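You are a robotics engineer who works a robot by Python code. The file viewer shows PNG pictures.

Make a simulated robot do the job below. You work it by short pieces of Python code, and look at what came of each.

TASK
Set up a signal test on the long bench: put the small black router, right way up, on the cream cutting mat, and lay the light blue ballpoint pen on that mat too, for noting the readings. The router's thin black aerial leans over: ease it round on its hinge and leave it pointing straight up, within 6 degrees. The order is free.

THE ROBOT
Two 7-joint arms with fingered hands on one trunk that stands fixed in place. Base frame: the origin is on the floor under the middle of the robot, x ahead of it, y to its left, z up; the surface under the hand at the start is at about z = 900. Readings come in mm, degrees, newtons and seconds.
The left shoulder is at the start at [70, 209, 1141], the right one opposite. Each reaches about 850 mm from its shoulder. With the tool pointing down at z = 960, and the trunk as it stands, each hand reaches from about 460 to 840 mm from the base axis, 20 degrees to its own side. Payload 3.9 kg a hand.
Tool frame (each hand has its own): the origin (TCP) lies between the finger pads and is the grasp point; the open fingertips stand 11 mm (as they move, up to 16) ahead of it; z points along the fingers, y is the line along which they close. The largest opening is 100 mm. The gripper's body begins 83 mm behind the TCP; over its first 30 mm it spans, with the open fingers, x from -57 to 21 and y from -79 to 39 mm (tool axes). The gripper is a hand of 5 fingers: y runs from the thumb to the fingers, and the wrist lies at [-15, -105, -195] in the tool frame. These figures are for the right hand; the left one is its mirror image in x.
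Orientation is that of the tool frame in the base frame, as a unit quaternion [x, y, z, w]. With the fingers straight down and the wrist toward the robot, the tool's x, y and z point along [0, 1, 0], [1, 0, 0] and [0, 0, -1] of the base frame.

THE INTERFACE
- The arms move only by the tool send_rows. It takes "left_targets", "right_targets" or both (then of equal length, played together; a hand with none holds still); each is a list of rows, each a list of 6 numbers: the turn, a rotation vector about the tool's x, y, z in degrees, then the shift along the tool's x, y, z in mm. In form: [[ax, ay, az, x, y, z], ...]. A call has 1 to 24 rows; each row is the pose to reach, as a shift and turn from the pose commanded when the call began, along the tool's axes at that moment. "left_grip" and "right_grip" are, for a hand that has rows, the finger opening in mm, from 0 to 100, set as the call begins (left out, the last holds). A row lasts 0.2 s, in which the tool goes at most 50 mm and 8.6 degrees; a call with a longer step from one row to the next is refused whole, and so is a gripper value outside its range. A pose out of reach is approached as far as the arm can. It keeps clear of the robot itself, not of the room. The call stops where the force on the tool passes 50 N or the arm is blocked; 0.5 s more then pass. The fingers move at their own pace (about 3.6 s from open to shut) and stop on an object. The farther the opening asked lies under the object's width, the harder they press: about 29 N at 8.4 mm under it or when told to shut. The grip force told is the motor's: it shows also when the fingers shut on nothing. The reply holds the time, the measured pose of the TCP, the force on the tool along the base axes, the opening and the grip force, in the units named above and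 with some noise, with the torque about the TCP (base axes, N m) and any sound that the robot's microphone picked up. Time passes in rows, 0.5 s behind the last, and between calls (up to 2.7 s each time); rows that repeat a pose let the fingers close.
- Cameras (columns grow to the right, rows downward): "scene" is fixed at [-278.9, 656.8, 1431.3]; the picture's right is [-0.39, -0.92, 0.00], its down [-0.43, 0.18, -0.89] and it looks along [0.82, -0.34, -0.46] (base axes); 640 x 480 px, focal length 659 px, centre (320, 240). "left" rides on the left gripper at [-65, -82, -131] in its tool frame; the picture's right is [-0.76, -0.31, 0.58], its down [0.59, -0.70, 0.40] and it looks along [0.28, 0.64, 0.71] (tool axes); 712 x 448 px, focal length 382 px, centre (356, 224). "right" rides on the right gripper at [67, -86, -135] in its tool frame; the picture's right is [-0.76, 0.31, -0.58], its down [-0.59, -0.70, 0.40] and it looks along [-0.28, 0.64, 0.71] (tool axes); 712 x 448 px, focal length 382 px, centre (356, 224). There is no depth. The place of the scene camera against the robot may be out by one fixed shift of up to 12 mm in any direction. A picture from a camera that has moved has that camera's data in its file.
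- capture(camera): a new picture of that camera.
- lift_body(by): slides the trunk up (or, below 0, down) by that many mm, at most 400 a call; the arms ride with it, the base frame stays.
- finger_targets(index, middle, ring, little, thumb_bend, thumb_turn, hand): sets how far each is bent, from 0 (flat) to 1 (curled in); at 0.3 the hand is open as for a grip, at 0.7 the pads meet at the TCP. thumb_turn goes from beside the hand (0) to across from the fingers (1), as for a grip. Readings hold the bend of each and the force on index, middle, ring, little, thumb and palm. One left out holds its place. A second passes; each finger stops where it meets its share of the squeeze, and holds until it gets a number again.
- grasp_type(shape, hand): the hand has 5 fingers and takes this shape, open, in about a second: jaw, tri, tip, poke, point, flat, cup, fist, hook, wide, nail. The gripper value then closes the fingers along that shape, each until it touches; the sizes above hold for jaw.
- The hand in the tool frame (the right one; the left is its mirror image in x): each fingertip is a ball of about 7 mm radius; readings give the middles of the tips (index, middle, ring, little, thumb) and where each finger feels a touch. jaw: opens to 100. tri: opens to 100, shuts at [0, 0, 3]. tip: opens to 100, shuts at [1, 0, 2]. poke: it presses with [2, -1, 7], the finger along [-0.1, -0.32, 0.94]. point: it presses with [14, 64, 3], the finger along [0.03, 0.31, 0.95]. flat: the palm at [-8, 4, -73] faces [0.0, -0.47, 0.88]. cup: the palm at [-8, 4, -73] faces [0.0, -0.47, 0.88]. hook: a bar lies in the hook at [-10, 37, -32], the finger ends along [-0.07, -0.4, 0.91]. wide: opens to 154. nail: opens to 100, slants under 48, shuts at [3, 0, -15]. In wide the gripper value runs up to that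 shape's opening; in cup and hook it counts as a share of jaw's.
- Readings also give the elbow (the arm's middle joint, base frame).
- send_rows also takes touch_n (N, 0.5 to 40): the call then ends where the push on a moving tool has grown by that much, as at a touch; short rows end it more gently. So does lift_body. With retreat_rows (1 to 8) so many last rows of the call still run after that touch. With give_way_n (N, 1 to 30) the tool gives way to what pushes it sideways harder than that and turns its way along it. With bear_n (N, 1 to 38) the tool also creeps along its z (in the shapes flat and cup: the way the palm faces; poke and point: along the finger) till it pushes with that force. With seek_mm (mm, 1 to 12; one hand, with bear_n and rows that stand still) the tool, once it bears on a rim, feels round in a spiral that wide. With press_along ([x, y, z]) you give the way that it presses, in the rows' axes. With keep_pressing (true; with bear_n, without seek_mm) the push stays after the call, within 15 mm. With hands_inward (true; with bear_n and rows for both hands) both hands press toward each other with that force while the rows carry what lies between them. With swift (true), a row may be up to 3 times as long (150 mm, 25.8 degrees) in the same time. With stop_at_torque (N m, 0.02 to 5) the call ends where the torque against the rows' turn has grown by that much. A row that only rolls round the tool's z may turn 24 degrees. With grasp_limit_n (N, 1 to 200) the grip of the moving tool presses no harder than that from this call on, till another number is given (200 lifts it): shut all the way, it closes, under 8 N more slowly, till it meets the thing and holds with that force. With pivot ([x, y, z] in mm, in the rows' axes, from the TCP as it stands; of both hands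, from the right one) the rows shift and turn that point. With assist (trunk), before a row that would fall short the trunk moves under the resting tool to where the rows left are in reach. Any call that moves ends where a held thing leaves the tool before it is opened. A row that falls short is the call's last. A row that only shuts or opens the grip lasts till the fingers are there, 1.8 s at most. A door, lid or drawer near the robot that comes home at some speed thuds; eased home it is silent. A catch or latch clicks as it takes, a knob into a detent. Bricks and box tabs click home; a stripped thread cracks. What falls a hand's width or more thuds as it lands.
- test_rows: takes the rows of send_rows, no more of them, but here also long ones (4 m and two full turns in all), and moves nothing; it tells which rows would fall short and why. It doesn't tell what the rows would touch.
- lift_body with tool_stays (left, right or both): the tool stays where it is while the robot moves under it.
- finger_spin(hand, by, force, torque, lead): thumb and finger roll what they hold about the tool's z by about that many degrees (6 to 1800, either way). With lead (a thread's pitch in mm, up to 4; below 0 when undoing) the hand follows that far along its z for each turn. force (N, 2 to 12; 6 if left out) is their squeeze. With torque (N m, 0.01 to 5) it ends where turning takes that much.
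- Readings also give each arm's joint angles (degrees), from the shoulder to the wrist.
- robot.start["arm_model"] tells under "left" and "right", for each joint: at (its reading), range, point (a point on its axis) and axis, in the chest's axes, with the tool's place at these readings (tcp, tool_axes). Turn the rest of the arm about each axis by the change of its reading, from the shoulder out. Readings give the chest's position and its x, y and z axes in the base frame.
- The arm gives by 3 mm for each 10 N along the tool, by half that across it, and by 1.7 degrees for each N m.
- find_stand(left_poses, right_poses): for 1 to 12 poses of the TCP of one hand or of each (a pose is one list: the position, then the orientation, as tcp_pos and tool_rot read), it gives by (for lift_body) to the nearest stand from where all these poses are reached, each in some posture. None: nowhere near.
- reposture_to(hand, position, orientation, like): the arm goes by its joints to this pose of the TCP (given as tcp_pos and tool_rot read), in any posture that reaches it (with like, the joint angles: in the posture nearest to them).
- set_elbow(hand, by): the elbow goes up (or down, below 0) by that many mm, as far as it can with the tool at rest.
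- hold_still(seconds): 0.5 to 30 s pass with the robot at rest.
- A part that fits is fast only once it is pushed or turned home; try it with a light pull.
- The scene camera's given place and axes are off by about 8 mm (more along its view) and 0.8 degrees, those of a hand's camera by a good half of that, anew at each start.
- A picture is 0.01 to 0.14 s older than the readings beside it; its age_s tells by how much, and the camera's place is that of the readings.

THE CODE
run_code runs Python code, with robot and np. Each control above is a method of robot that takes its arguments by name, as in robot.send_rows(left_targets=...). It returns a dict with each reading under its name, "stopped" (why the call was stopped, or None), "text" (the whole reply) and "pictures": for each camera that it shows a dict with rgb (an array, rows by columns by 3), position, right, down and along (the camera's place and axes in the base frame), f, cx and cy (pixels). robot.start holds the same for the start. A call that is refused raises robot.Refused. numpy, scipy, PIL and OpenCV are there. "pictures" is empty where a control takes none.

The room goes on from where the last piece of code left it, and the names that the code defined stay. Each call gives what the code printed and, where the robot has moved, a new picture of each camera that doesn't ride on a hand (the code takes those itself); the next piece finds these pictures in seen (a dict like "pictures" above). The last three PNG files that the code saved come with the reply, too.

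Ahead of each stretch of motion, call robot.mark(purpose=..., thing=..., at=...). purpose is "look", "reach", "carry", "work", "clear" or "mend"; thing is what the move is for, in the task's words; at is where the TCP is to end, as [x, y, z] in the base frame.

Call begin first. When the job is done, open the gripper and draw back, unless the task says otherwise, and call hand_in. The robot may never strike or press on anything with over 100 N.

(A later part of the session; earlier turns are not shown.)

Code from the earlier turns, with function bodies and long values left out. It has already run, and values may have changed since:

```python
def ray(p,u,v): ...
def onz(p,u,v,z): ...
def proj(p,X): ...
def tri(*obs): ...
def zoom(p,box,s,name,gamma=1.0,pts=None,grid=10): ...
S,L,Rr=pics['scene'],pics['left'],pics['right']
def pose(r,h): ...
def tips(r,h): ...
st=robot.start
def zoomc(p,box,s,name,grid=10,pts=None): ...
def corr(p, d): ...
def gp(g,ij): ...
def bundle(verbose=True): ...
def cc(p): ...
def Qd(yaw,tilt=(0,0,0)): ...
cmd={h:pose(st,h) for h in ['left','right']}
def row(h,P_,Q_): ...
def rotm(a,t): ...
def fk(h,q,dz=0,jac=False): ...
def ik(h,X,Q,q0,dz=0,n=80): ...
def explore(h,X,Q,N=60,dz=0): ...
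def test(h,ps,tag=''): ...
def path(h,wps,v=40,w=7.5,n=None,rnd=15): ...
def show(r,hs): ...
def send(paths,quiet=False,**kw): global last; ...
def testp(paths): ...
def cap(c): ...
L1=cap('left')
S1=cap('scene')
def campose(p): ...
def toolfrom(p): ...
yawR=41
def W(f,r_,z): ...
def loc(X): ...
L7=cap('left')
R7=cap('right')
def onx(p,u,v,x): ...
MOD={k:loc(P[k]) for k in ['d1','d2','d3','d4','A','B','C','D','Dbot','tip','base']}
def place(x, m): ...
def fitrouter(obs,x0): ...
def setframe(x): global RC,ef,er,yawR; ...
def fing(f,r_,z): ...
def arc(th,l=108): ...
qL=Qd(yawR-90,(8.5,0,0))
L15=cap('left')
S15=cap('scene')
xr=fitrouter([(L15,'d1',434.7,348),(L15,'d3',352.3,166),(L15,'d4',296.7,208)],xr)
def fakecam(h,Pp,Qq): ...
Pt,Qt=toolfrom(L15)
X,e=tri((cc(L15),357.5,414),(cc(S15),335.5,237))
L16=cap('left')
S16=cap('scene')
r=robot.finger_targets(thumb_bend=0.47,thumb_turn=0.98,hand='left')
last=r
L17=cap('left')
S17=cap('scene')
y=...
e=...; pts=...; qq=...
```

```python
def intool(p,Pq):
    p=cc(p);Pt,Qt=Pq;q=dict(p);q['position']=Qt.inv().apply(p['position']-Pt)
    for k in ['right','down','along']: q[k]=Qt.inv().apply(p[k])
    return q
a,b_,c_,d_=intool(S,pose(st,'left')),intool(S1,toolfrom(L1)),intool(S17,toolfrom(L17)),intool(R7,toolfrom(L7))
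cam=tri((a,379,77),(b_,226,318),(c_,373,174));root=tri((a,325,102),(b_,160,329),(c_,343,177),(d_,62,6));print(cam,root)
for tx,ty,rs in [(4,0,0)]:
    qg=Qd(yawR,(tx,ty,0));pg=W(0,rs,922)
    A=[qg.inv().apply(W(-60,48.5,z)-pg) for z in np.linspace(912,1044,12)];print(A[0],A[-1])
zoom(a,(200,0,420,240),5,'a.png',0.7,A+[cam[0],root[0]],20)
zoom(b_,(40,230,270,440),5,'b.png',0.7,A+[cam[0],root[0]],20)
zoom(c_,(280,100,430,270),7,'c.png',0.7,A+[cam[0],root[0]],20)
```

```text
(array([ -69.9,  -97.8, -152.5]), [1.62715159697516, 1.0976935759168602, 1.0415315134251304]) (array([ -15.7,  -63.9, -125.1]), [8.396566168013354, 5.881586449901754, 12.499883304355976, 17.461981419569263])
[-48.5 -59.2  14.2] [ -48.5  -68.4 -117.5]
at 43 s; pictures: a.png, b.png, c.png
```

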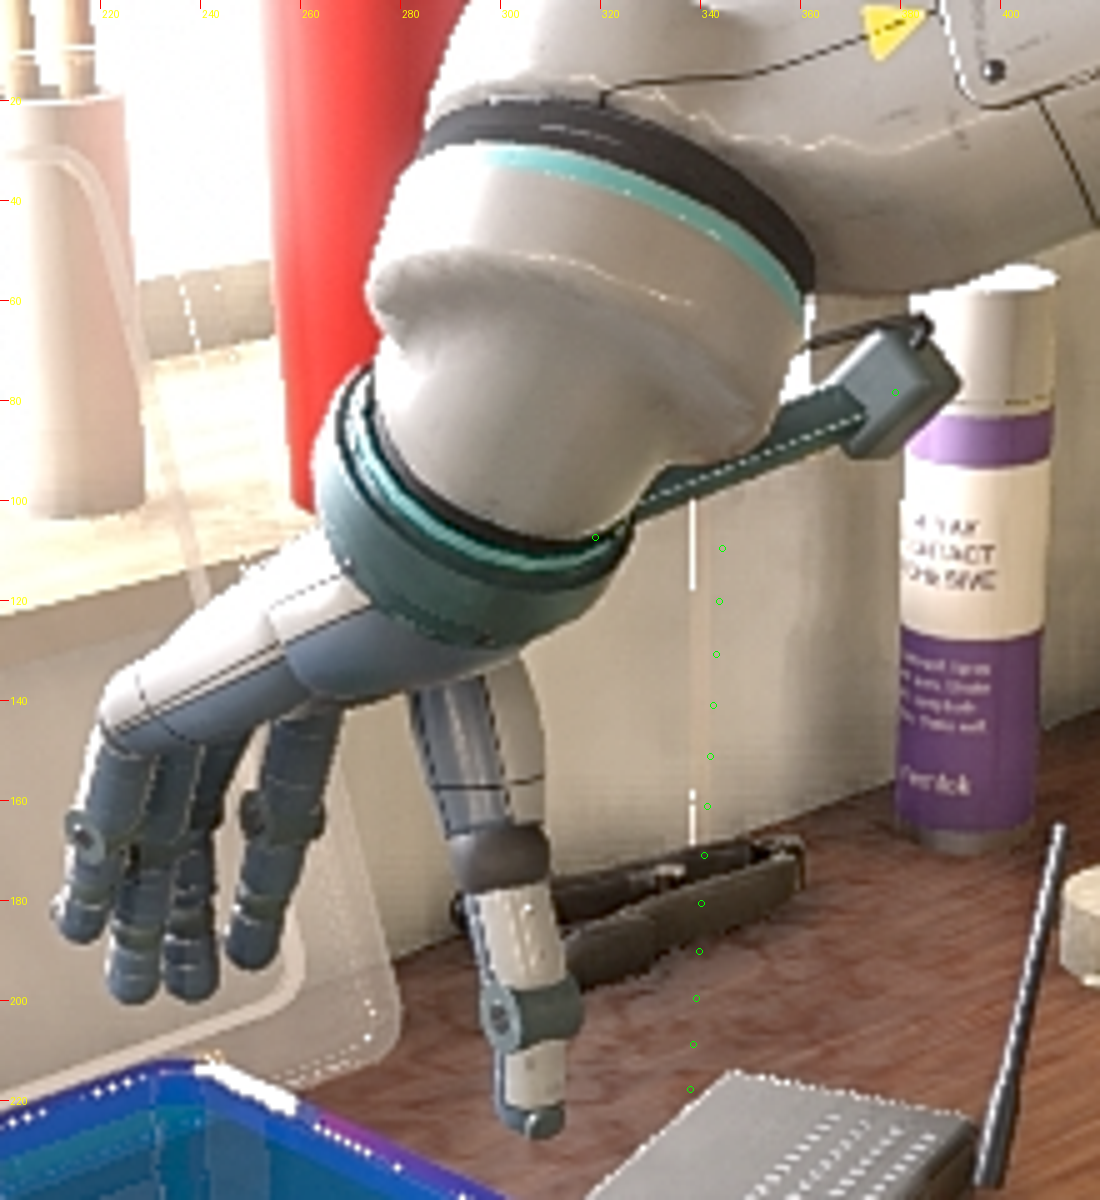

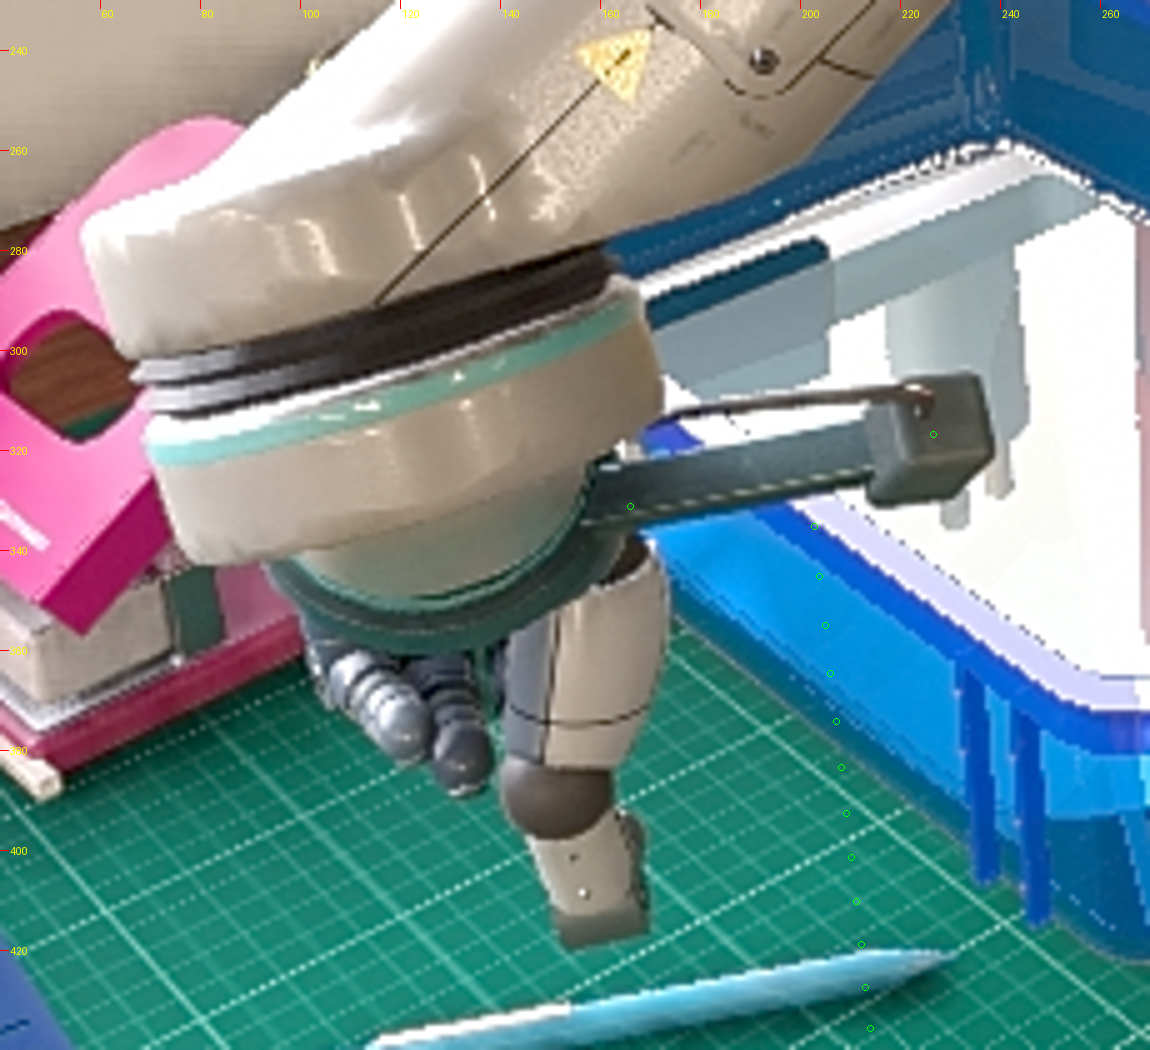

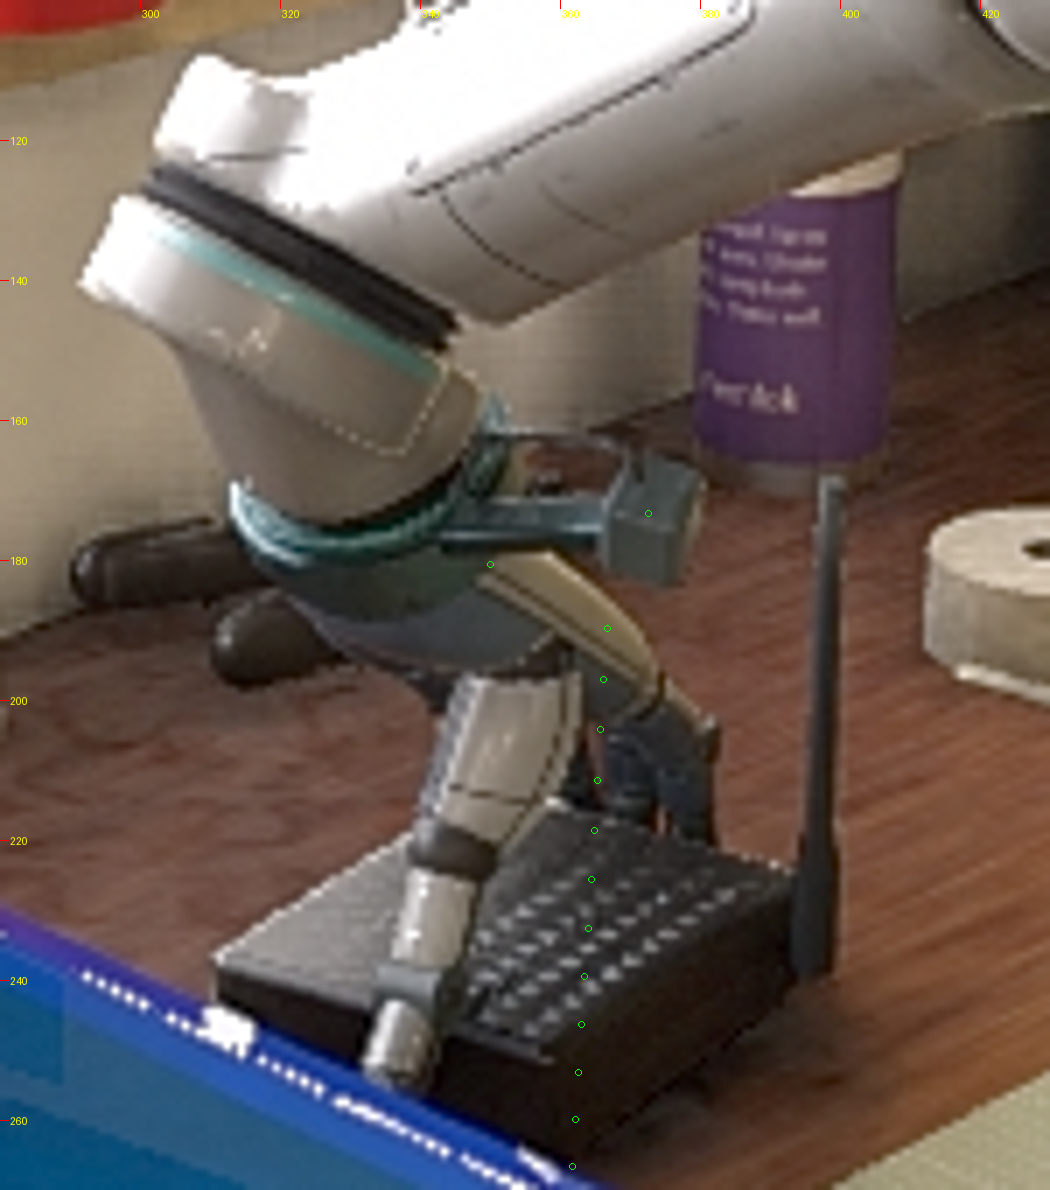

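```python
xr=fitrouter([(L17,'d1',437,346.5),(L17,'d3',352.5,165.3),(L17,'d4',297,207.5)],xr);setframe(xr)
qg=Qd(yawR,(4,0,0))
ps=[cmd['left']]+path('left',[(W(-7,-8,952),Qd(-54,(7,0,0))),(W(-4,2,965),qg)],v=22,w=7.8,rnd=6)
for p,q_ in ps: print(loc(p))
if testp({'left':ps}):
    robot.mark(purpose='mend',thing='small black router',at=list(map(float,W(-4,2,922))))
    r=send({'left':ps},left_grip=154);cmd['left']=ps[-1] if not r['stopped'] else cmd['left']
    if not r['stopped']:
        r=robot.grasp_type(shape='jaw',hand='left');show(r,['left']);last=r
    L18=cap('left');S18=cap('scene');R18=cap('right')
    pts=[place(xr,MOD[k]) for k in ['d1','d3','d4']]+list(tips(r,'left'))
    zoom(cc(R18),(0,0,400,300),3,'b.png',0.7,pts,50)
    zoom(cc(L18),(0,0,712,448),2,'c.png',0.7,pts,50)
```

```text
[670.64, 200.75, 32.58] [-0.2 -0.3  0.3  0.3  0.2  0.2]
[ -8.5 -13.4 916.5]
[ -8.  -11.7 927.7]
[ -7.2  -8.7 947.2]
[ -6.8  -7.3 952.9]
[ -6.5  -6.5 954. ]
[ -6.3  -5.6 955.1]
[ -6.   -4.8 956.2]
[ -5.8  -3.9 957.3]
[ -5.5  -3.1 958.4]
[ -5.3  -2.3 959.5]
[ -5.   -1.4 960.6]
[ -4.8  -0.6 961.7]
[ -4.5   0.3 962.8]
[ -4.3   1.1 963.8]
[ -4.1   1.7 964.7]
[ -4.   2. 965.]
every row is in reach
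left fingertips at the last pose, as now bent (base frame): [[742.0, 239.0, 979.0], [733.0, 253.0, 974.0], [726.0, 268.0, 979.0], [708.0, 280.0, 1002.0], [614.0, 160.0, 966.0]]
t 48.1 stopped None chest [-0.2, -0.6, 1143.0]
left {'tcp_pos': [667.8, 197.9, 963.4], 'tool_rot': [0.479, 0.877, -0.03, -0.017], 'wrist_force': [0.4, 0.2, -0.6], 'torque': [0.0, 0.01, 0.03], 'finger_gap': 153.8, 'grip_force': 0.2, 'shape': 'wide', 'bend': [0.1, 0.13, 0.1, 0.0, 0.0, 1.0], 'finger forces': [0.0, 0.0, 0.0, 0.0, 0.1, 0.0], 'fingertips': [[-6.1, 82.9, -20.4], [10.3, 84.1, -15.2], [28.3, 84.2, -20.5], [47.0, 76.7, -43.4], [0.2, -84.3, -13.6]], 'joint angles': [136.8, -6.3, 1.2, 81.0, -21.2, -38.1, 71.5], 'elbow': [287.1, 176.1, 1330.2]}
>> left joints allow a turn about the tool's z of: [120.0, -70.0]
t 49.0 stopped None chest [-0.2, -0.8, 1143.0]
left {'tcp_pos': [667.8, 197.6, 963.5], 'tool_rot': [0.479, 0.877, -0.03, -0.017], 'wrist_force': [0.4, -0.1, 1.0], 'torque': [-0.01, -0.01, 0.0], 'finger_gap': 99.7, 'grip_force': 0.0, 'shape': 'jaw', 'bend': [0.3, 0.29, 0.27, 0.25, 0.16, 1.0], 'finger forces': [0.1, 0.1, 0.0, 0.0, 0.0, 0.0], 'fingertips': [[-6.3, 55.1, -0.6], [10.9, 57.2, 3.5], [27.4, 61.7, -2.0], [43.3, 58.3, -23.1], [-1.1, -58.6, 2.9]], 'joint angles': [136.8, -6.2, 1.2, 81.0, -21.3, -38.0, 71.4], 'elbow': [287.1, 176.1, 1330.2]}
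at 49 s; pictures: scene, b.png, c.png
```

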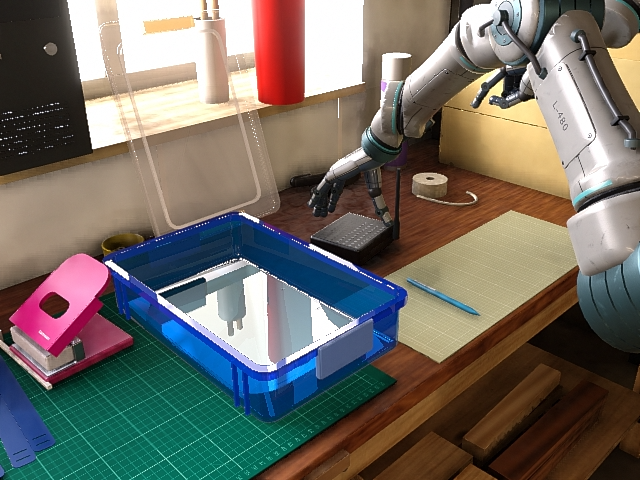

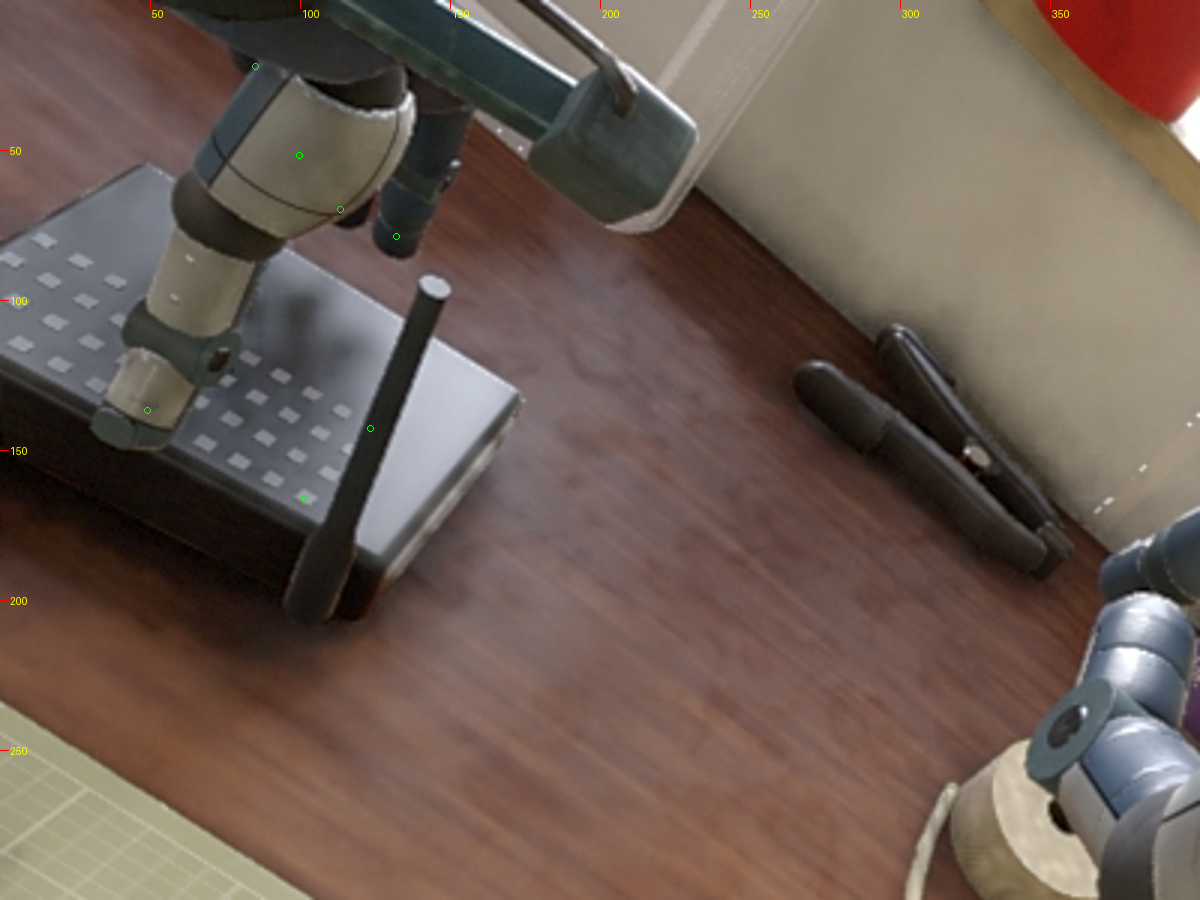

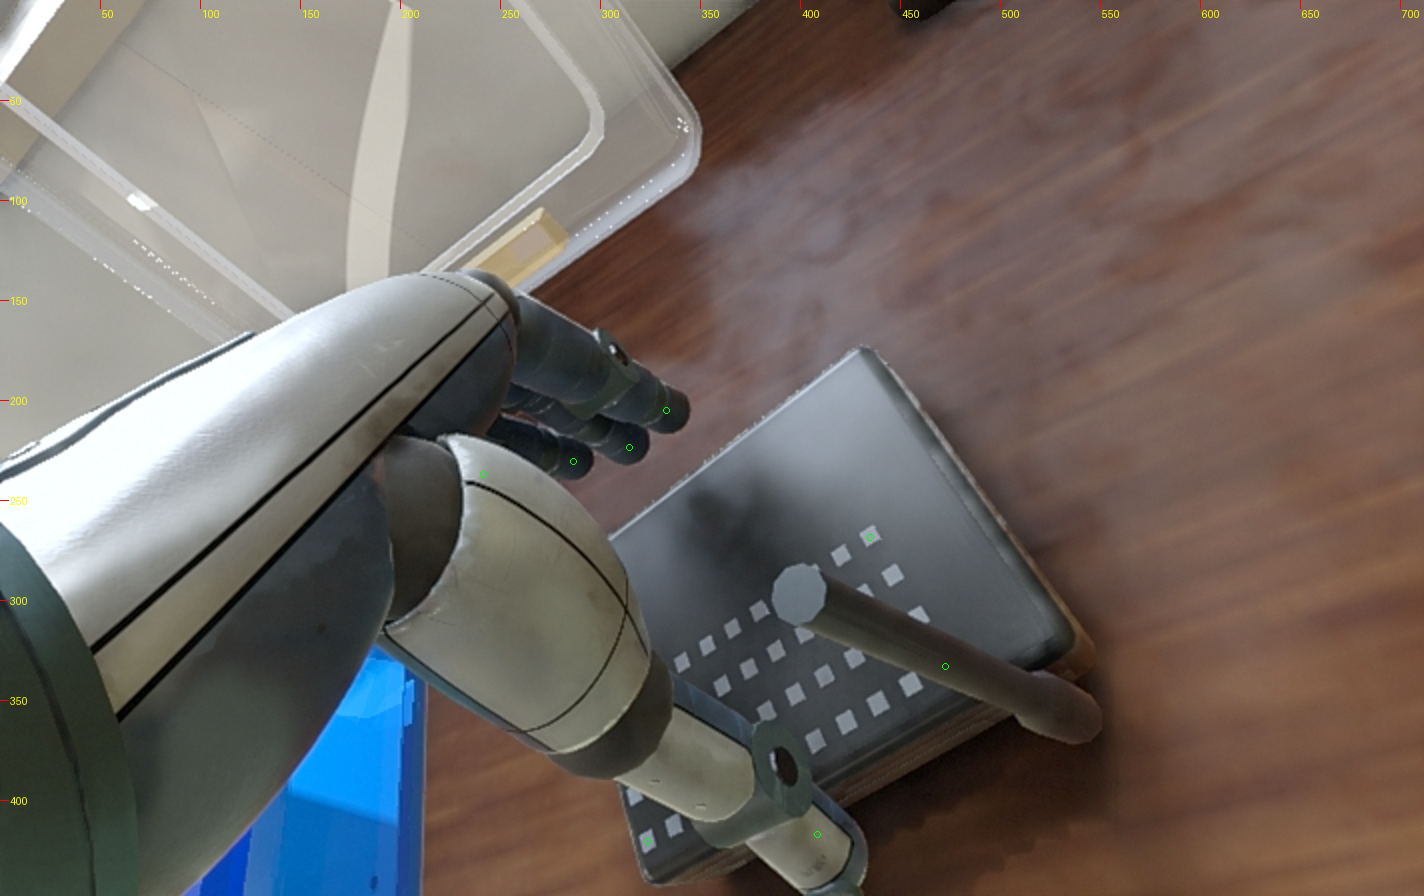

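```python
L18=cap('left');S18=cap('scene');R18=cap('right')
zoom(cc(L18),(200,100,600,448),3,'c.png',0.7,pts,50)
zoom(cc(S18),(290,110,450,280),6,'b.png',0.6,pts,20)
```

```text
at 49 s; pictures: c.png, b.png
```

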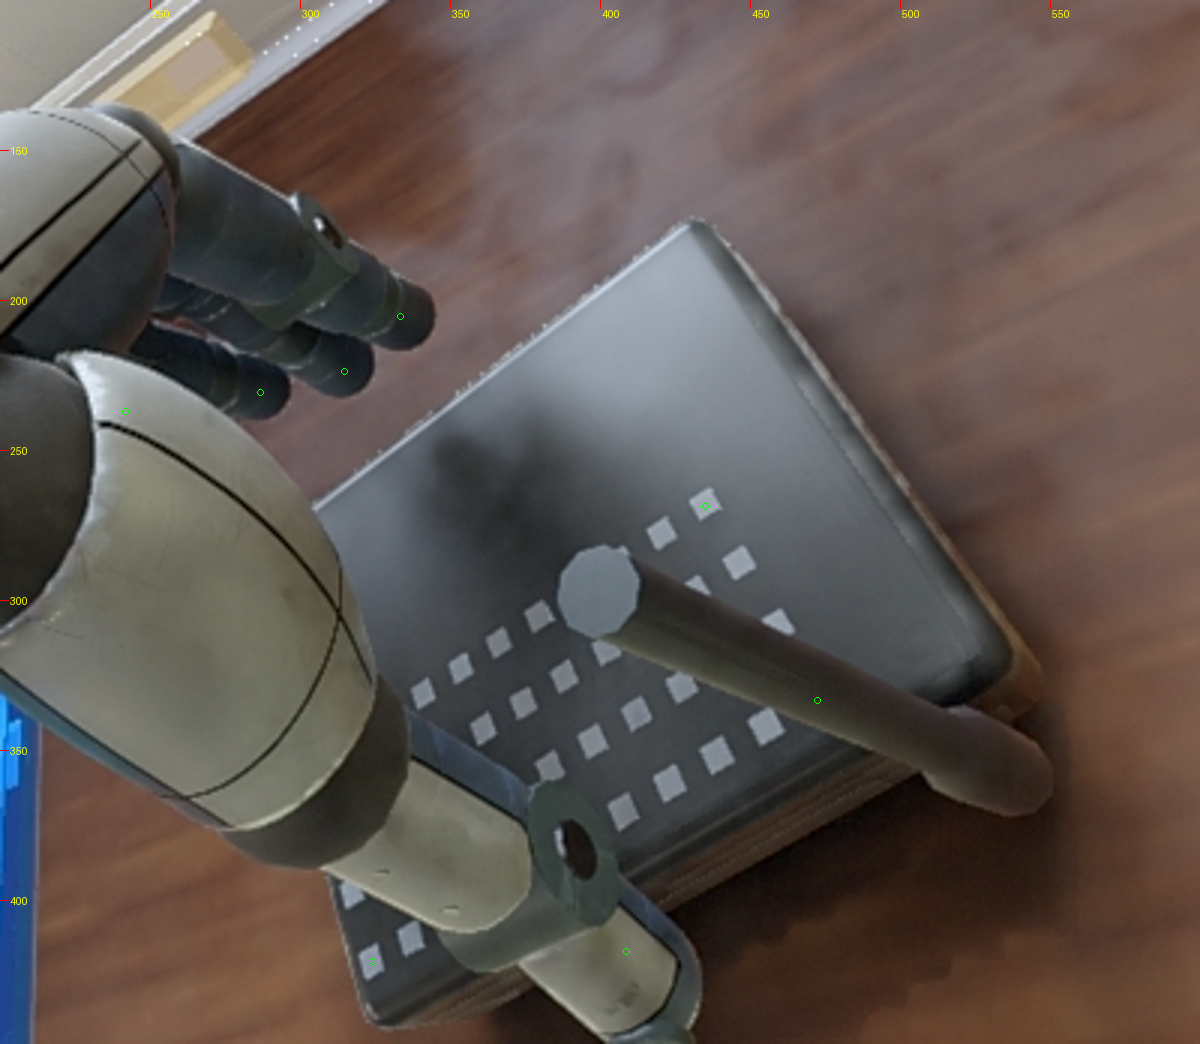

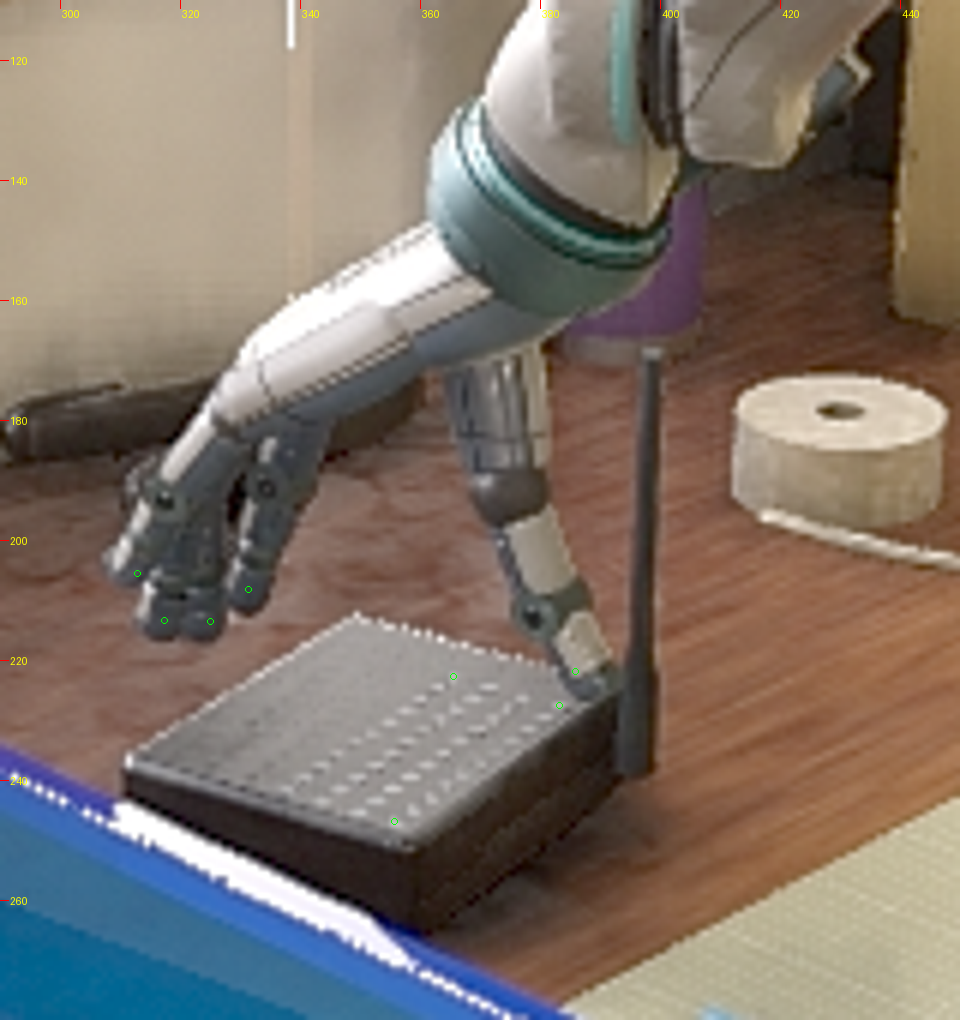

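```python
r=robot.hold_still(seconds=0.6);show(r,['left']);last=r
L18=cap('left');S18=cap('scene')
pts=[place(xr,MOD[k]) for k in ['d1','d3','d4']]+list(tips(r,'left'))
zoom(cc(L18),(200,100,600,448),3,'c.png',0.7,pts,50)
zoom(cc(S18),(290,110,450,280),6,'b.png',0.6,pts,20)
```

```text
t 49.6 stopped None chest [-0.2, -0.8, 1143.0]
left {'tcp_pos': [667.8, 197.7, 963.5], 'tool_rot': [0.479, 0.877, -0.03, -0.017], 'wrist_force': [0.2, 0.1, -0.3], 'mean force': [0.28, 0.34, 0.48], 'torque': [0.02, 0.0, 0.03], 'finger_gap': 98.2, 'grip_force': 0.0, 'shape': 'jaw', 'bend': [0.32, 0.3, 0.31, 0.3, 0.26, 0.98], 'finger forces': [0.0, 0.0, 0.0, 0.1, 0.1, 0.1], 'fingertips': [[-5.5, 55.3, -0.1], [10.9, 57.2, 3.5], [27.0, 57.4, 0.4], [42.5, 53.8, -21.6], [0.1, -58.0, 3.4]], 'joint angles': [136.8, -6.2, 1.2, 81.0, -21.3, -38.0, 71.4], 'elbow': [287.1, 176.1, 1330.2]}
at 50 s; pictures: scene, c.png, b.png
```

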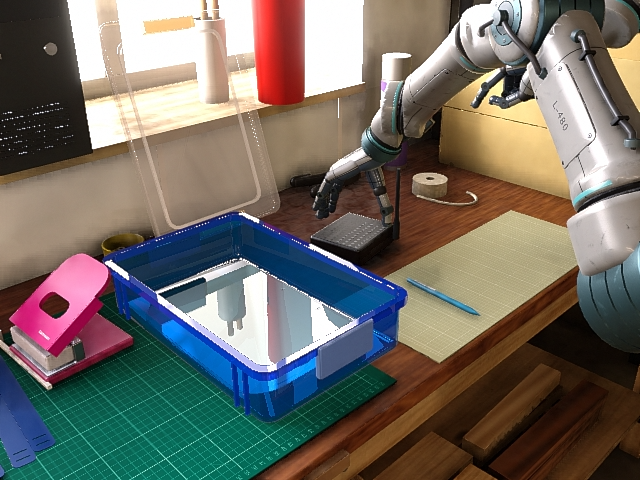

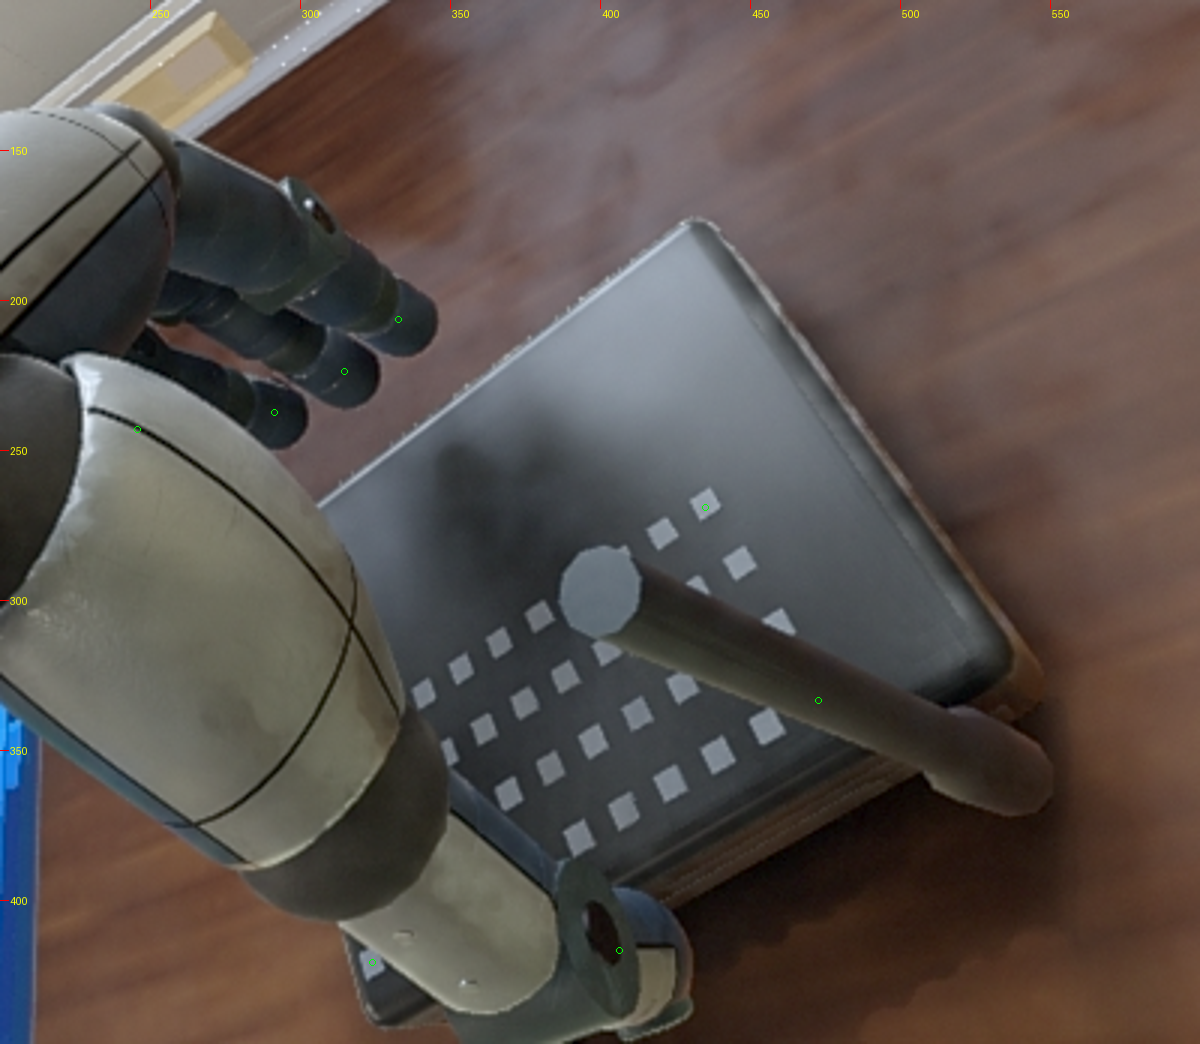

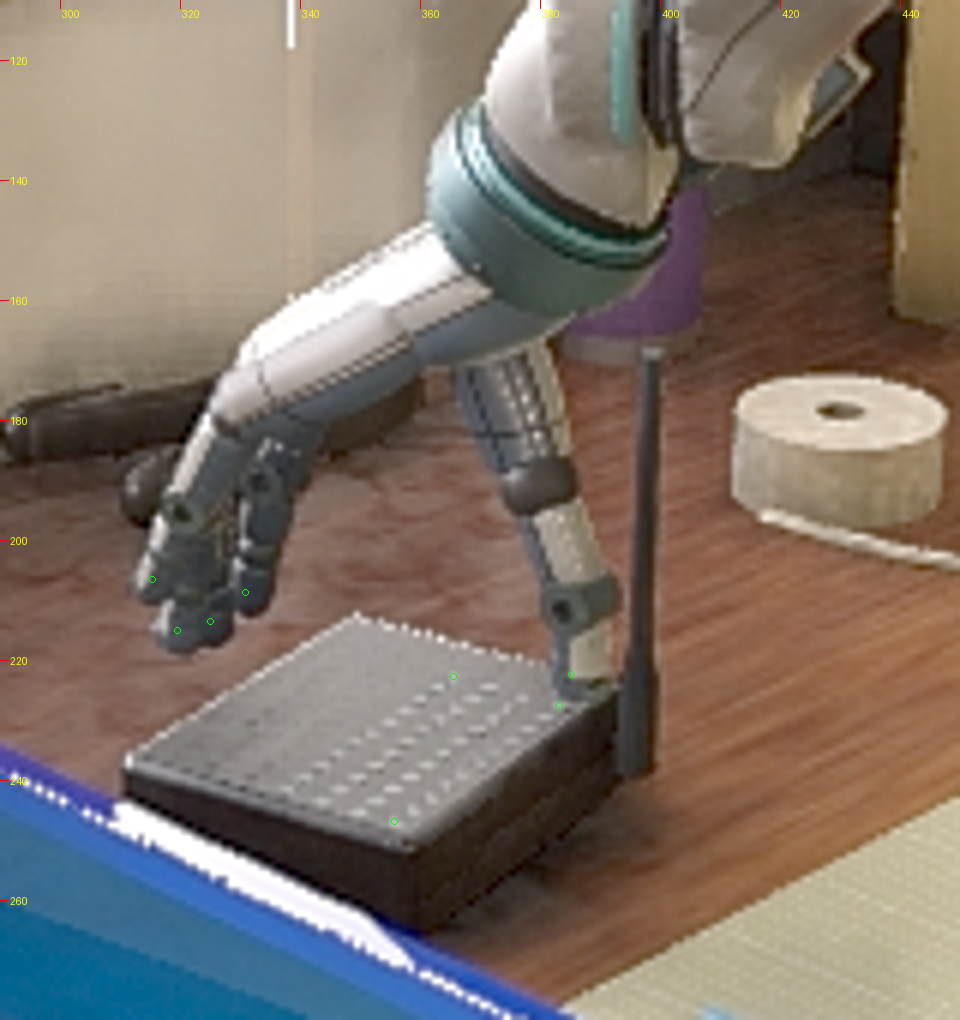

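```python
robot.mark(purpose='reach',thing='small black router',at=list(map(float,W(-4,2,922))))
r=robot.finger_targets(index=0.19,middle=0.2,ring=0.2,little=0.19,hand='left');show(r,['left']);last=r
print([loc(x) for x in tips(r,'left')])
L18=cap('left');S18=cap('scene');R18=cap('right')
xr3=fitrouter([(L18,'d1',323.8,420.5),(L18,'d4',435,267.7),(R18,'d3',102,165.7)],xr)
pts=[place(xr,MOD[k]) for k in ['d1','d3','d4']]+list(tips(r,'left'))
zoom(cc(L18),(200,100,600,448),3,'c.png',0.7,pts,50)
zoom(cc(S18),(290,110,450,280),6,'b.png',0.6,pts,20)
```

```text
t 50.7 stopped None chest [-0.2, -0.8, 1143.0]
left {'tcp_pos': [667.8, 197.7, 963.5], 'tool_rot': [0.479, 0.877, -0.03, -0.017], 'wrist_force': [0.8, 1.1, 0.2], 'mean force': [-0.11, -0.04, -0.06], 'torque': [0.06, 0.01, -0.01], 'finger_gap': 114.3, 'grip_force': 0.0, 'shape': 'fingers', 'bend': [0.2, 0.2, 0.2, 0.19, 0.06, 1.0], 'finger forces': [0.1, 0.0, 0.1, 0.0, 0.1, 0.0], 'fingertips': [[-7.9, 70.3, -6.9], [10.0, 72.8, -0.7], [29.0, 70.7, -5.9], [46.6, 60.5, -25.7], [0.1, -58.0, 3.4]], 'joint angles': [136.8, -6.2, 1.2, 81.0, -21.3, -38.0, 71.4], 'elbow': [287.1, 176.1, 1330.2]}
[array([ 66.6,   8.8, 965.5]), array([ 68.6,  -9.1, 959.2]), array([ 66.8, -28.1, 964.5]), array([ 58. , -45.7, 985. ]), array([-62.1,   1.1, 964.1])]
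[671.02, 201.04, 32.81] [ 0.5 -0.3 -0.4  0.4 -0.1  0.1]
at 51 s; pictures: scene, c.png, b.png
```

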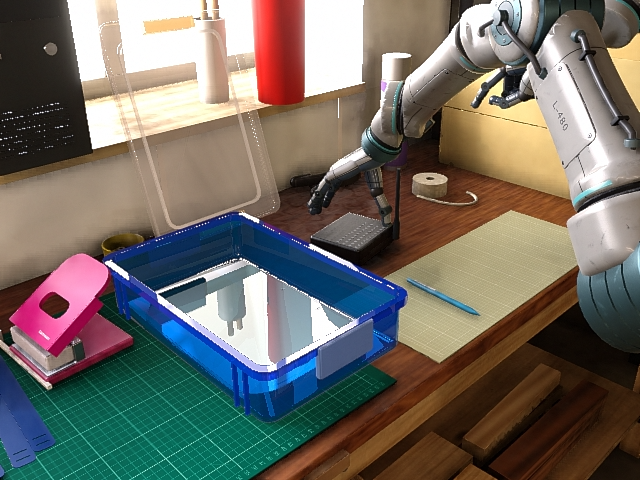

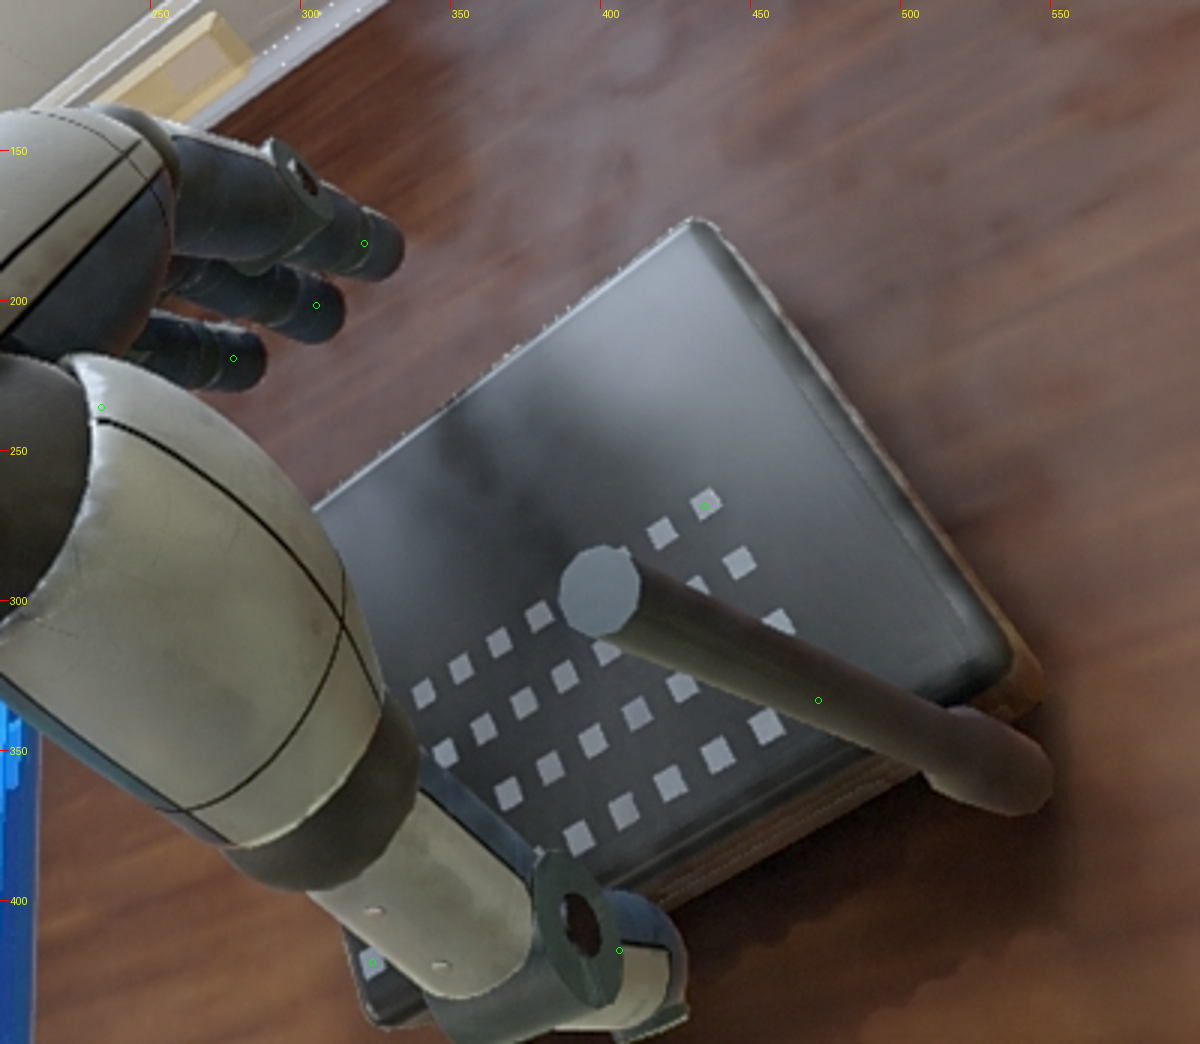

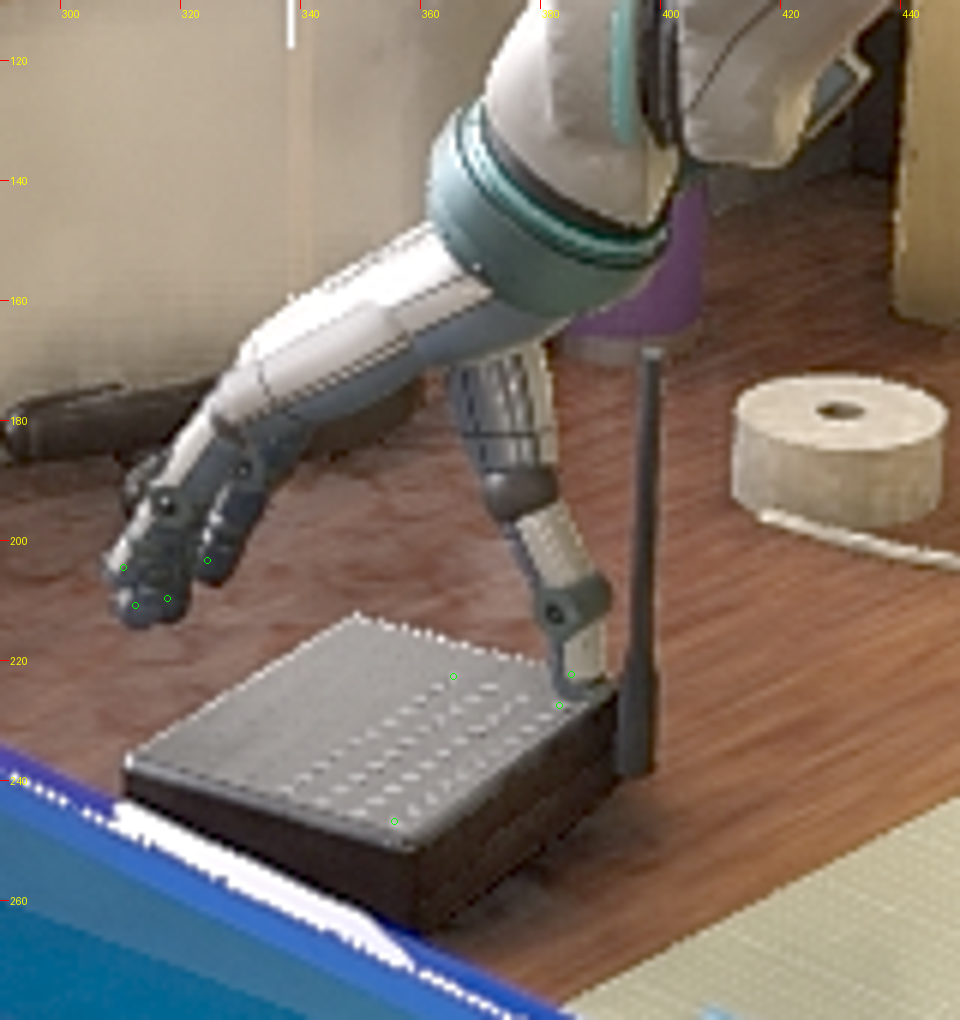

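```python
ps=[(W(-3,1.5,z),qg) for z in np.linspace(960,923,9)]
r=send({'left':ps},touch_n=4);print([loc(x) for x in tips(r,'left')])
if not r['stopped']:
    r=send({'left':[cmd['left']]*3},left_grip=80,grasp_limit_n=18);print([loc(x) for x in tips(r,'left')])
r19=r
L19=cap('left');S19=cap('scene');R19=cap('right')
pts=[place(xr,MOD[k]) for k in ['d1','d3','d4']]+list(tips(r,'left'))
zoom(cc(L19),(0,0,712,448),2,'c.png',0.7,pts,50)
zoom(cc(S19),(290,110,450,280),6,'b.png',0.6,pts,20)
zoom(cc(R19),(0,0,300,240),4,'a.png',0.6,pts,50)
```

```text
t 52.9 stopped None chest [-0.2, -0.8, 1143.0]
left {'tcp_pos': [666.5, 198.8, 922.8], 'tool_rot': [0.479, 0.877, -0.03, -0.017], 'wrist_force': [-0.1, 0.1, 0.4], 'torque': [0.03, -0.02, 0.02], 'finger_gap': 115.0, 'grip_force': 0.0, 'shape': 'fingers', 'bend': [0.19, 0.2, 0.2, 0.19, 0.06, 1.0], 'finger forces': [0.0, 0.0, 0.0, 0.0, 0.1, 0.1], 'fingertips': [[-8.7, 70.7, -8.6], [10.0, 72.8, -0.7], [29.0, 70.7, -5.9], [46.6, 60.5, -25.7], [0.1, -58.0, 3.4]], 'joint angles': [132.1, -8.2, -1.0, 80.9, -22.6, -32.7, 72.4], 'elbow': [301.5, 168.0, 1309.8]}
>> left joints allow a turn about the tool's z of: [110.0, -60.0]
[array([ 66.6,   8. , 926.5]), array([ 68.1, -10.8, 918.5]), array([ 66.3, -29.7, 923.8]), array([ 57.5, -47.3, 944.3]), array([-62.6,  -0.6, 923.4])]
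t 54.3 stopped None chest [-0.5, -0.7, 1143.0]
left {'tcp_pos': [669.1, 199.3, 922.7], 'tool_rot': [0.481, 0.876, -0.029, -0.013], 'wrist_force': [1.7, 0.7, 3.1], 'mean force': [1.03, 1.03, 1.84], 'torque': [-0.04, -0.14, -0.09], 'finger_gap': 97.1, 'grip_force': 17.5, 'shape': 'jaw', 'bend': [0.28, 0.33, 0.33, 0.32, 0.31, 0.98], 'finger forces': [17.9, 4.6, 4.0, 0.1, 23.9, 0.0], 'fingertips': [[-6.5, 58.2, -1.0], [11.1, 52.9, 3.6], [28.6, 53.8, 0.3], [43.0, 52.2, -19.9], [-0.1, -56.2, 2.1]], 'touch': [[-7.0, 46.8, -15.6], [9.9, 48.1, 3.1], [28.2, 46.8, -15.6], None, [0.0, -53.4, -2.2]], 'joint angles': [132.3, -8.3, -1.1, 81.1, -22.8, -32.2, 72.4], 'elbow': [301.0, 171.1, 1313.4]}
>> left joints allow a turn about the tool's z of: [110.0, -60.0]
[array([ 56.1,   7. , 920. ]), array([ 50.5, -10.6, 915.7]), array([ 51.6, -28.1, 918.8]), array([ 51.4, -42.6, 939. ]), array([-58.3,   0.4, 924.2])]
at 54 s; pictures: scene, c.png, b.png, a.png
```

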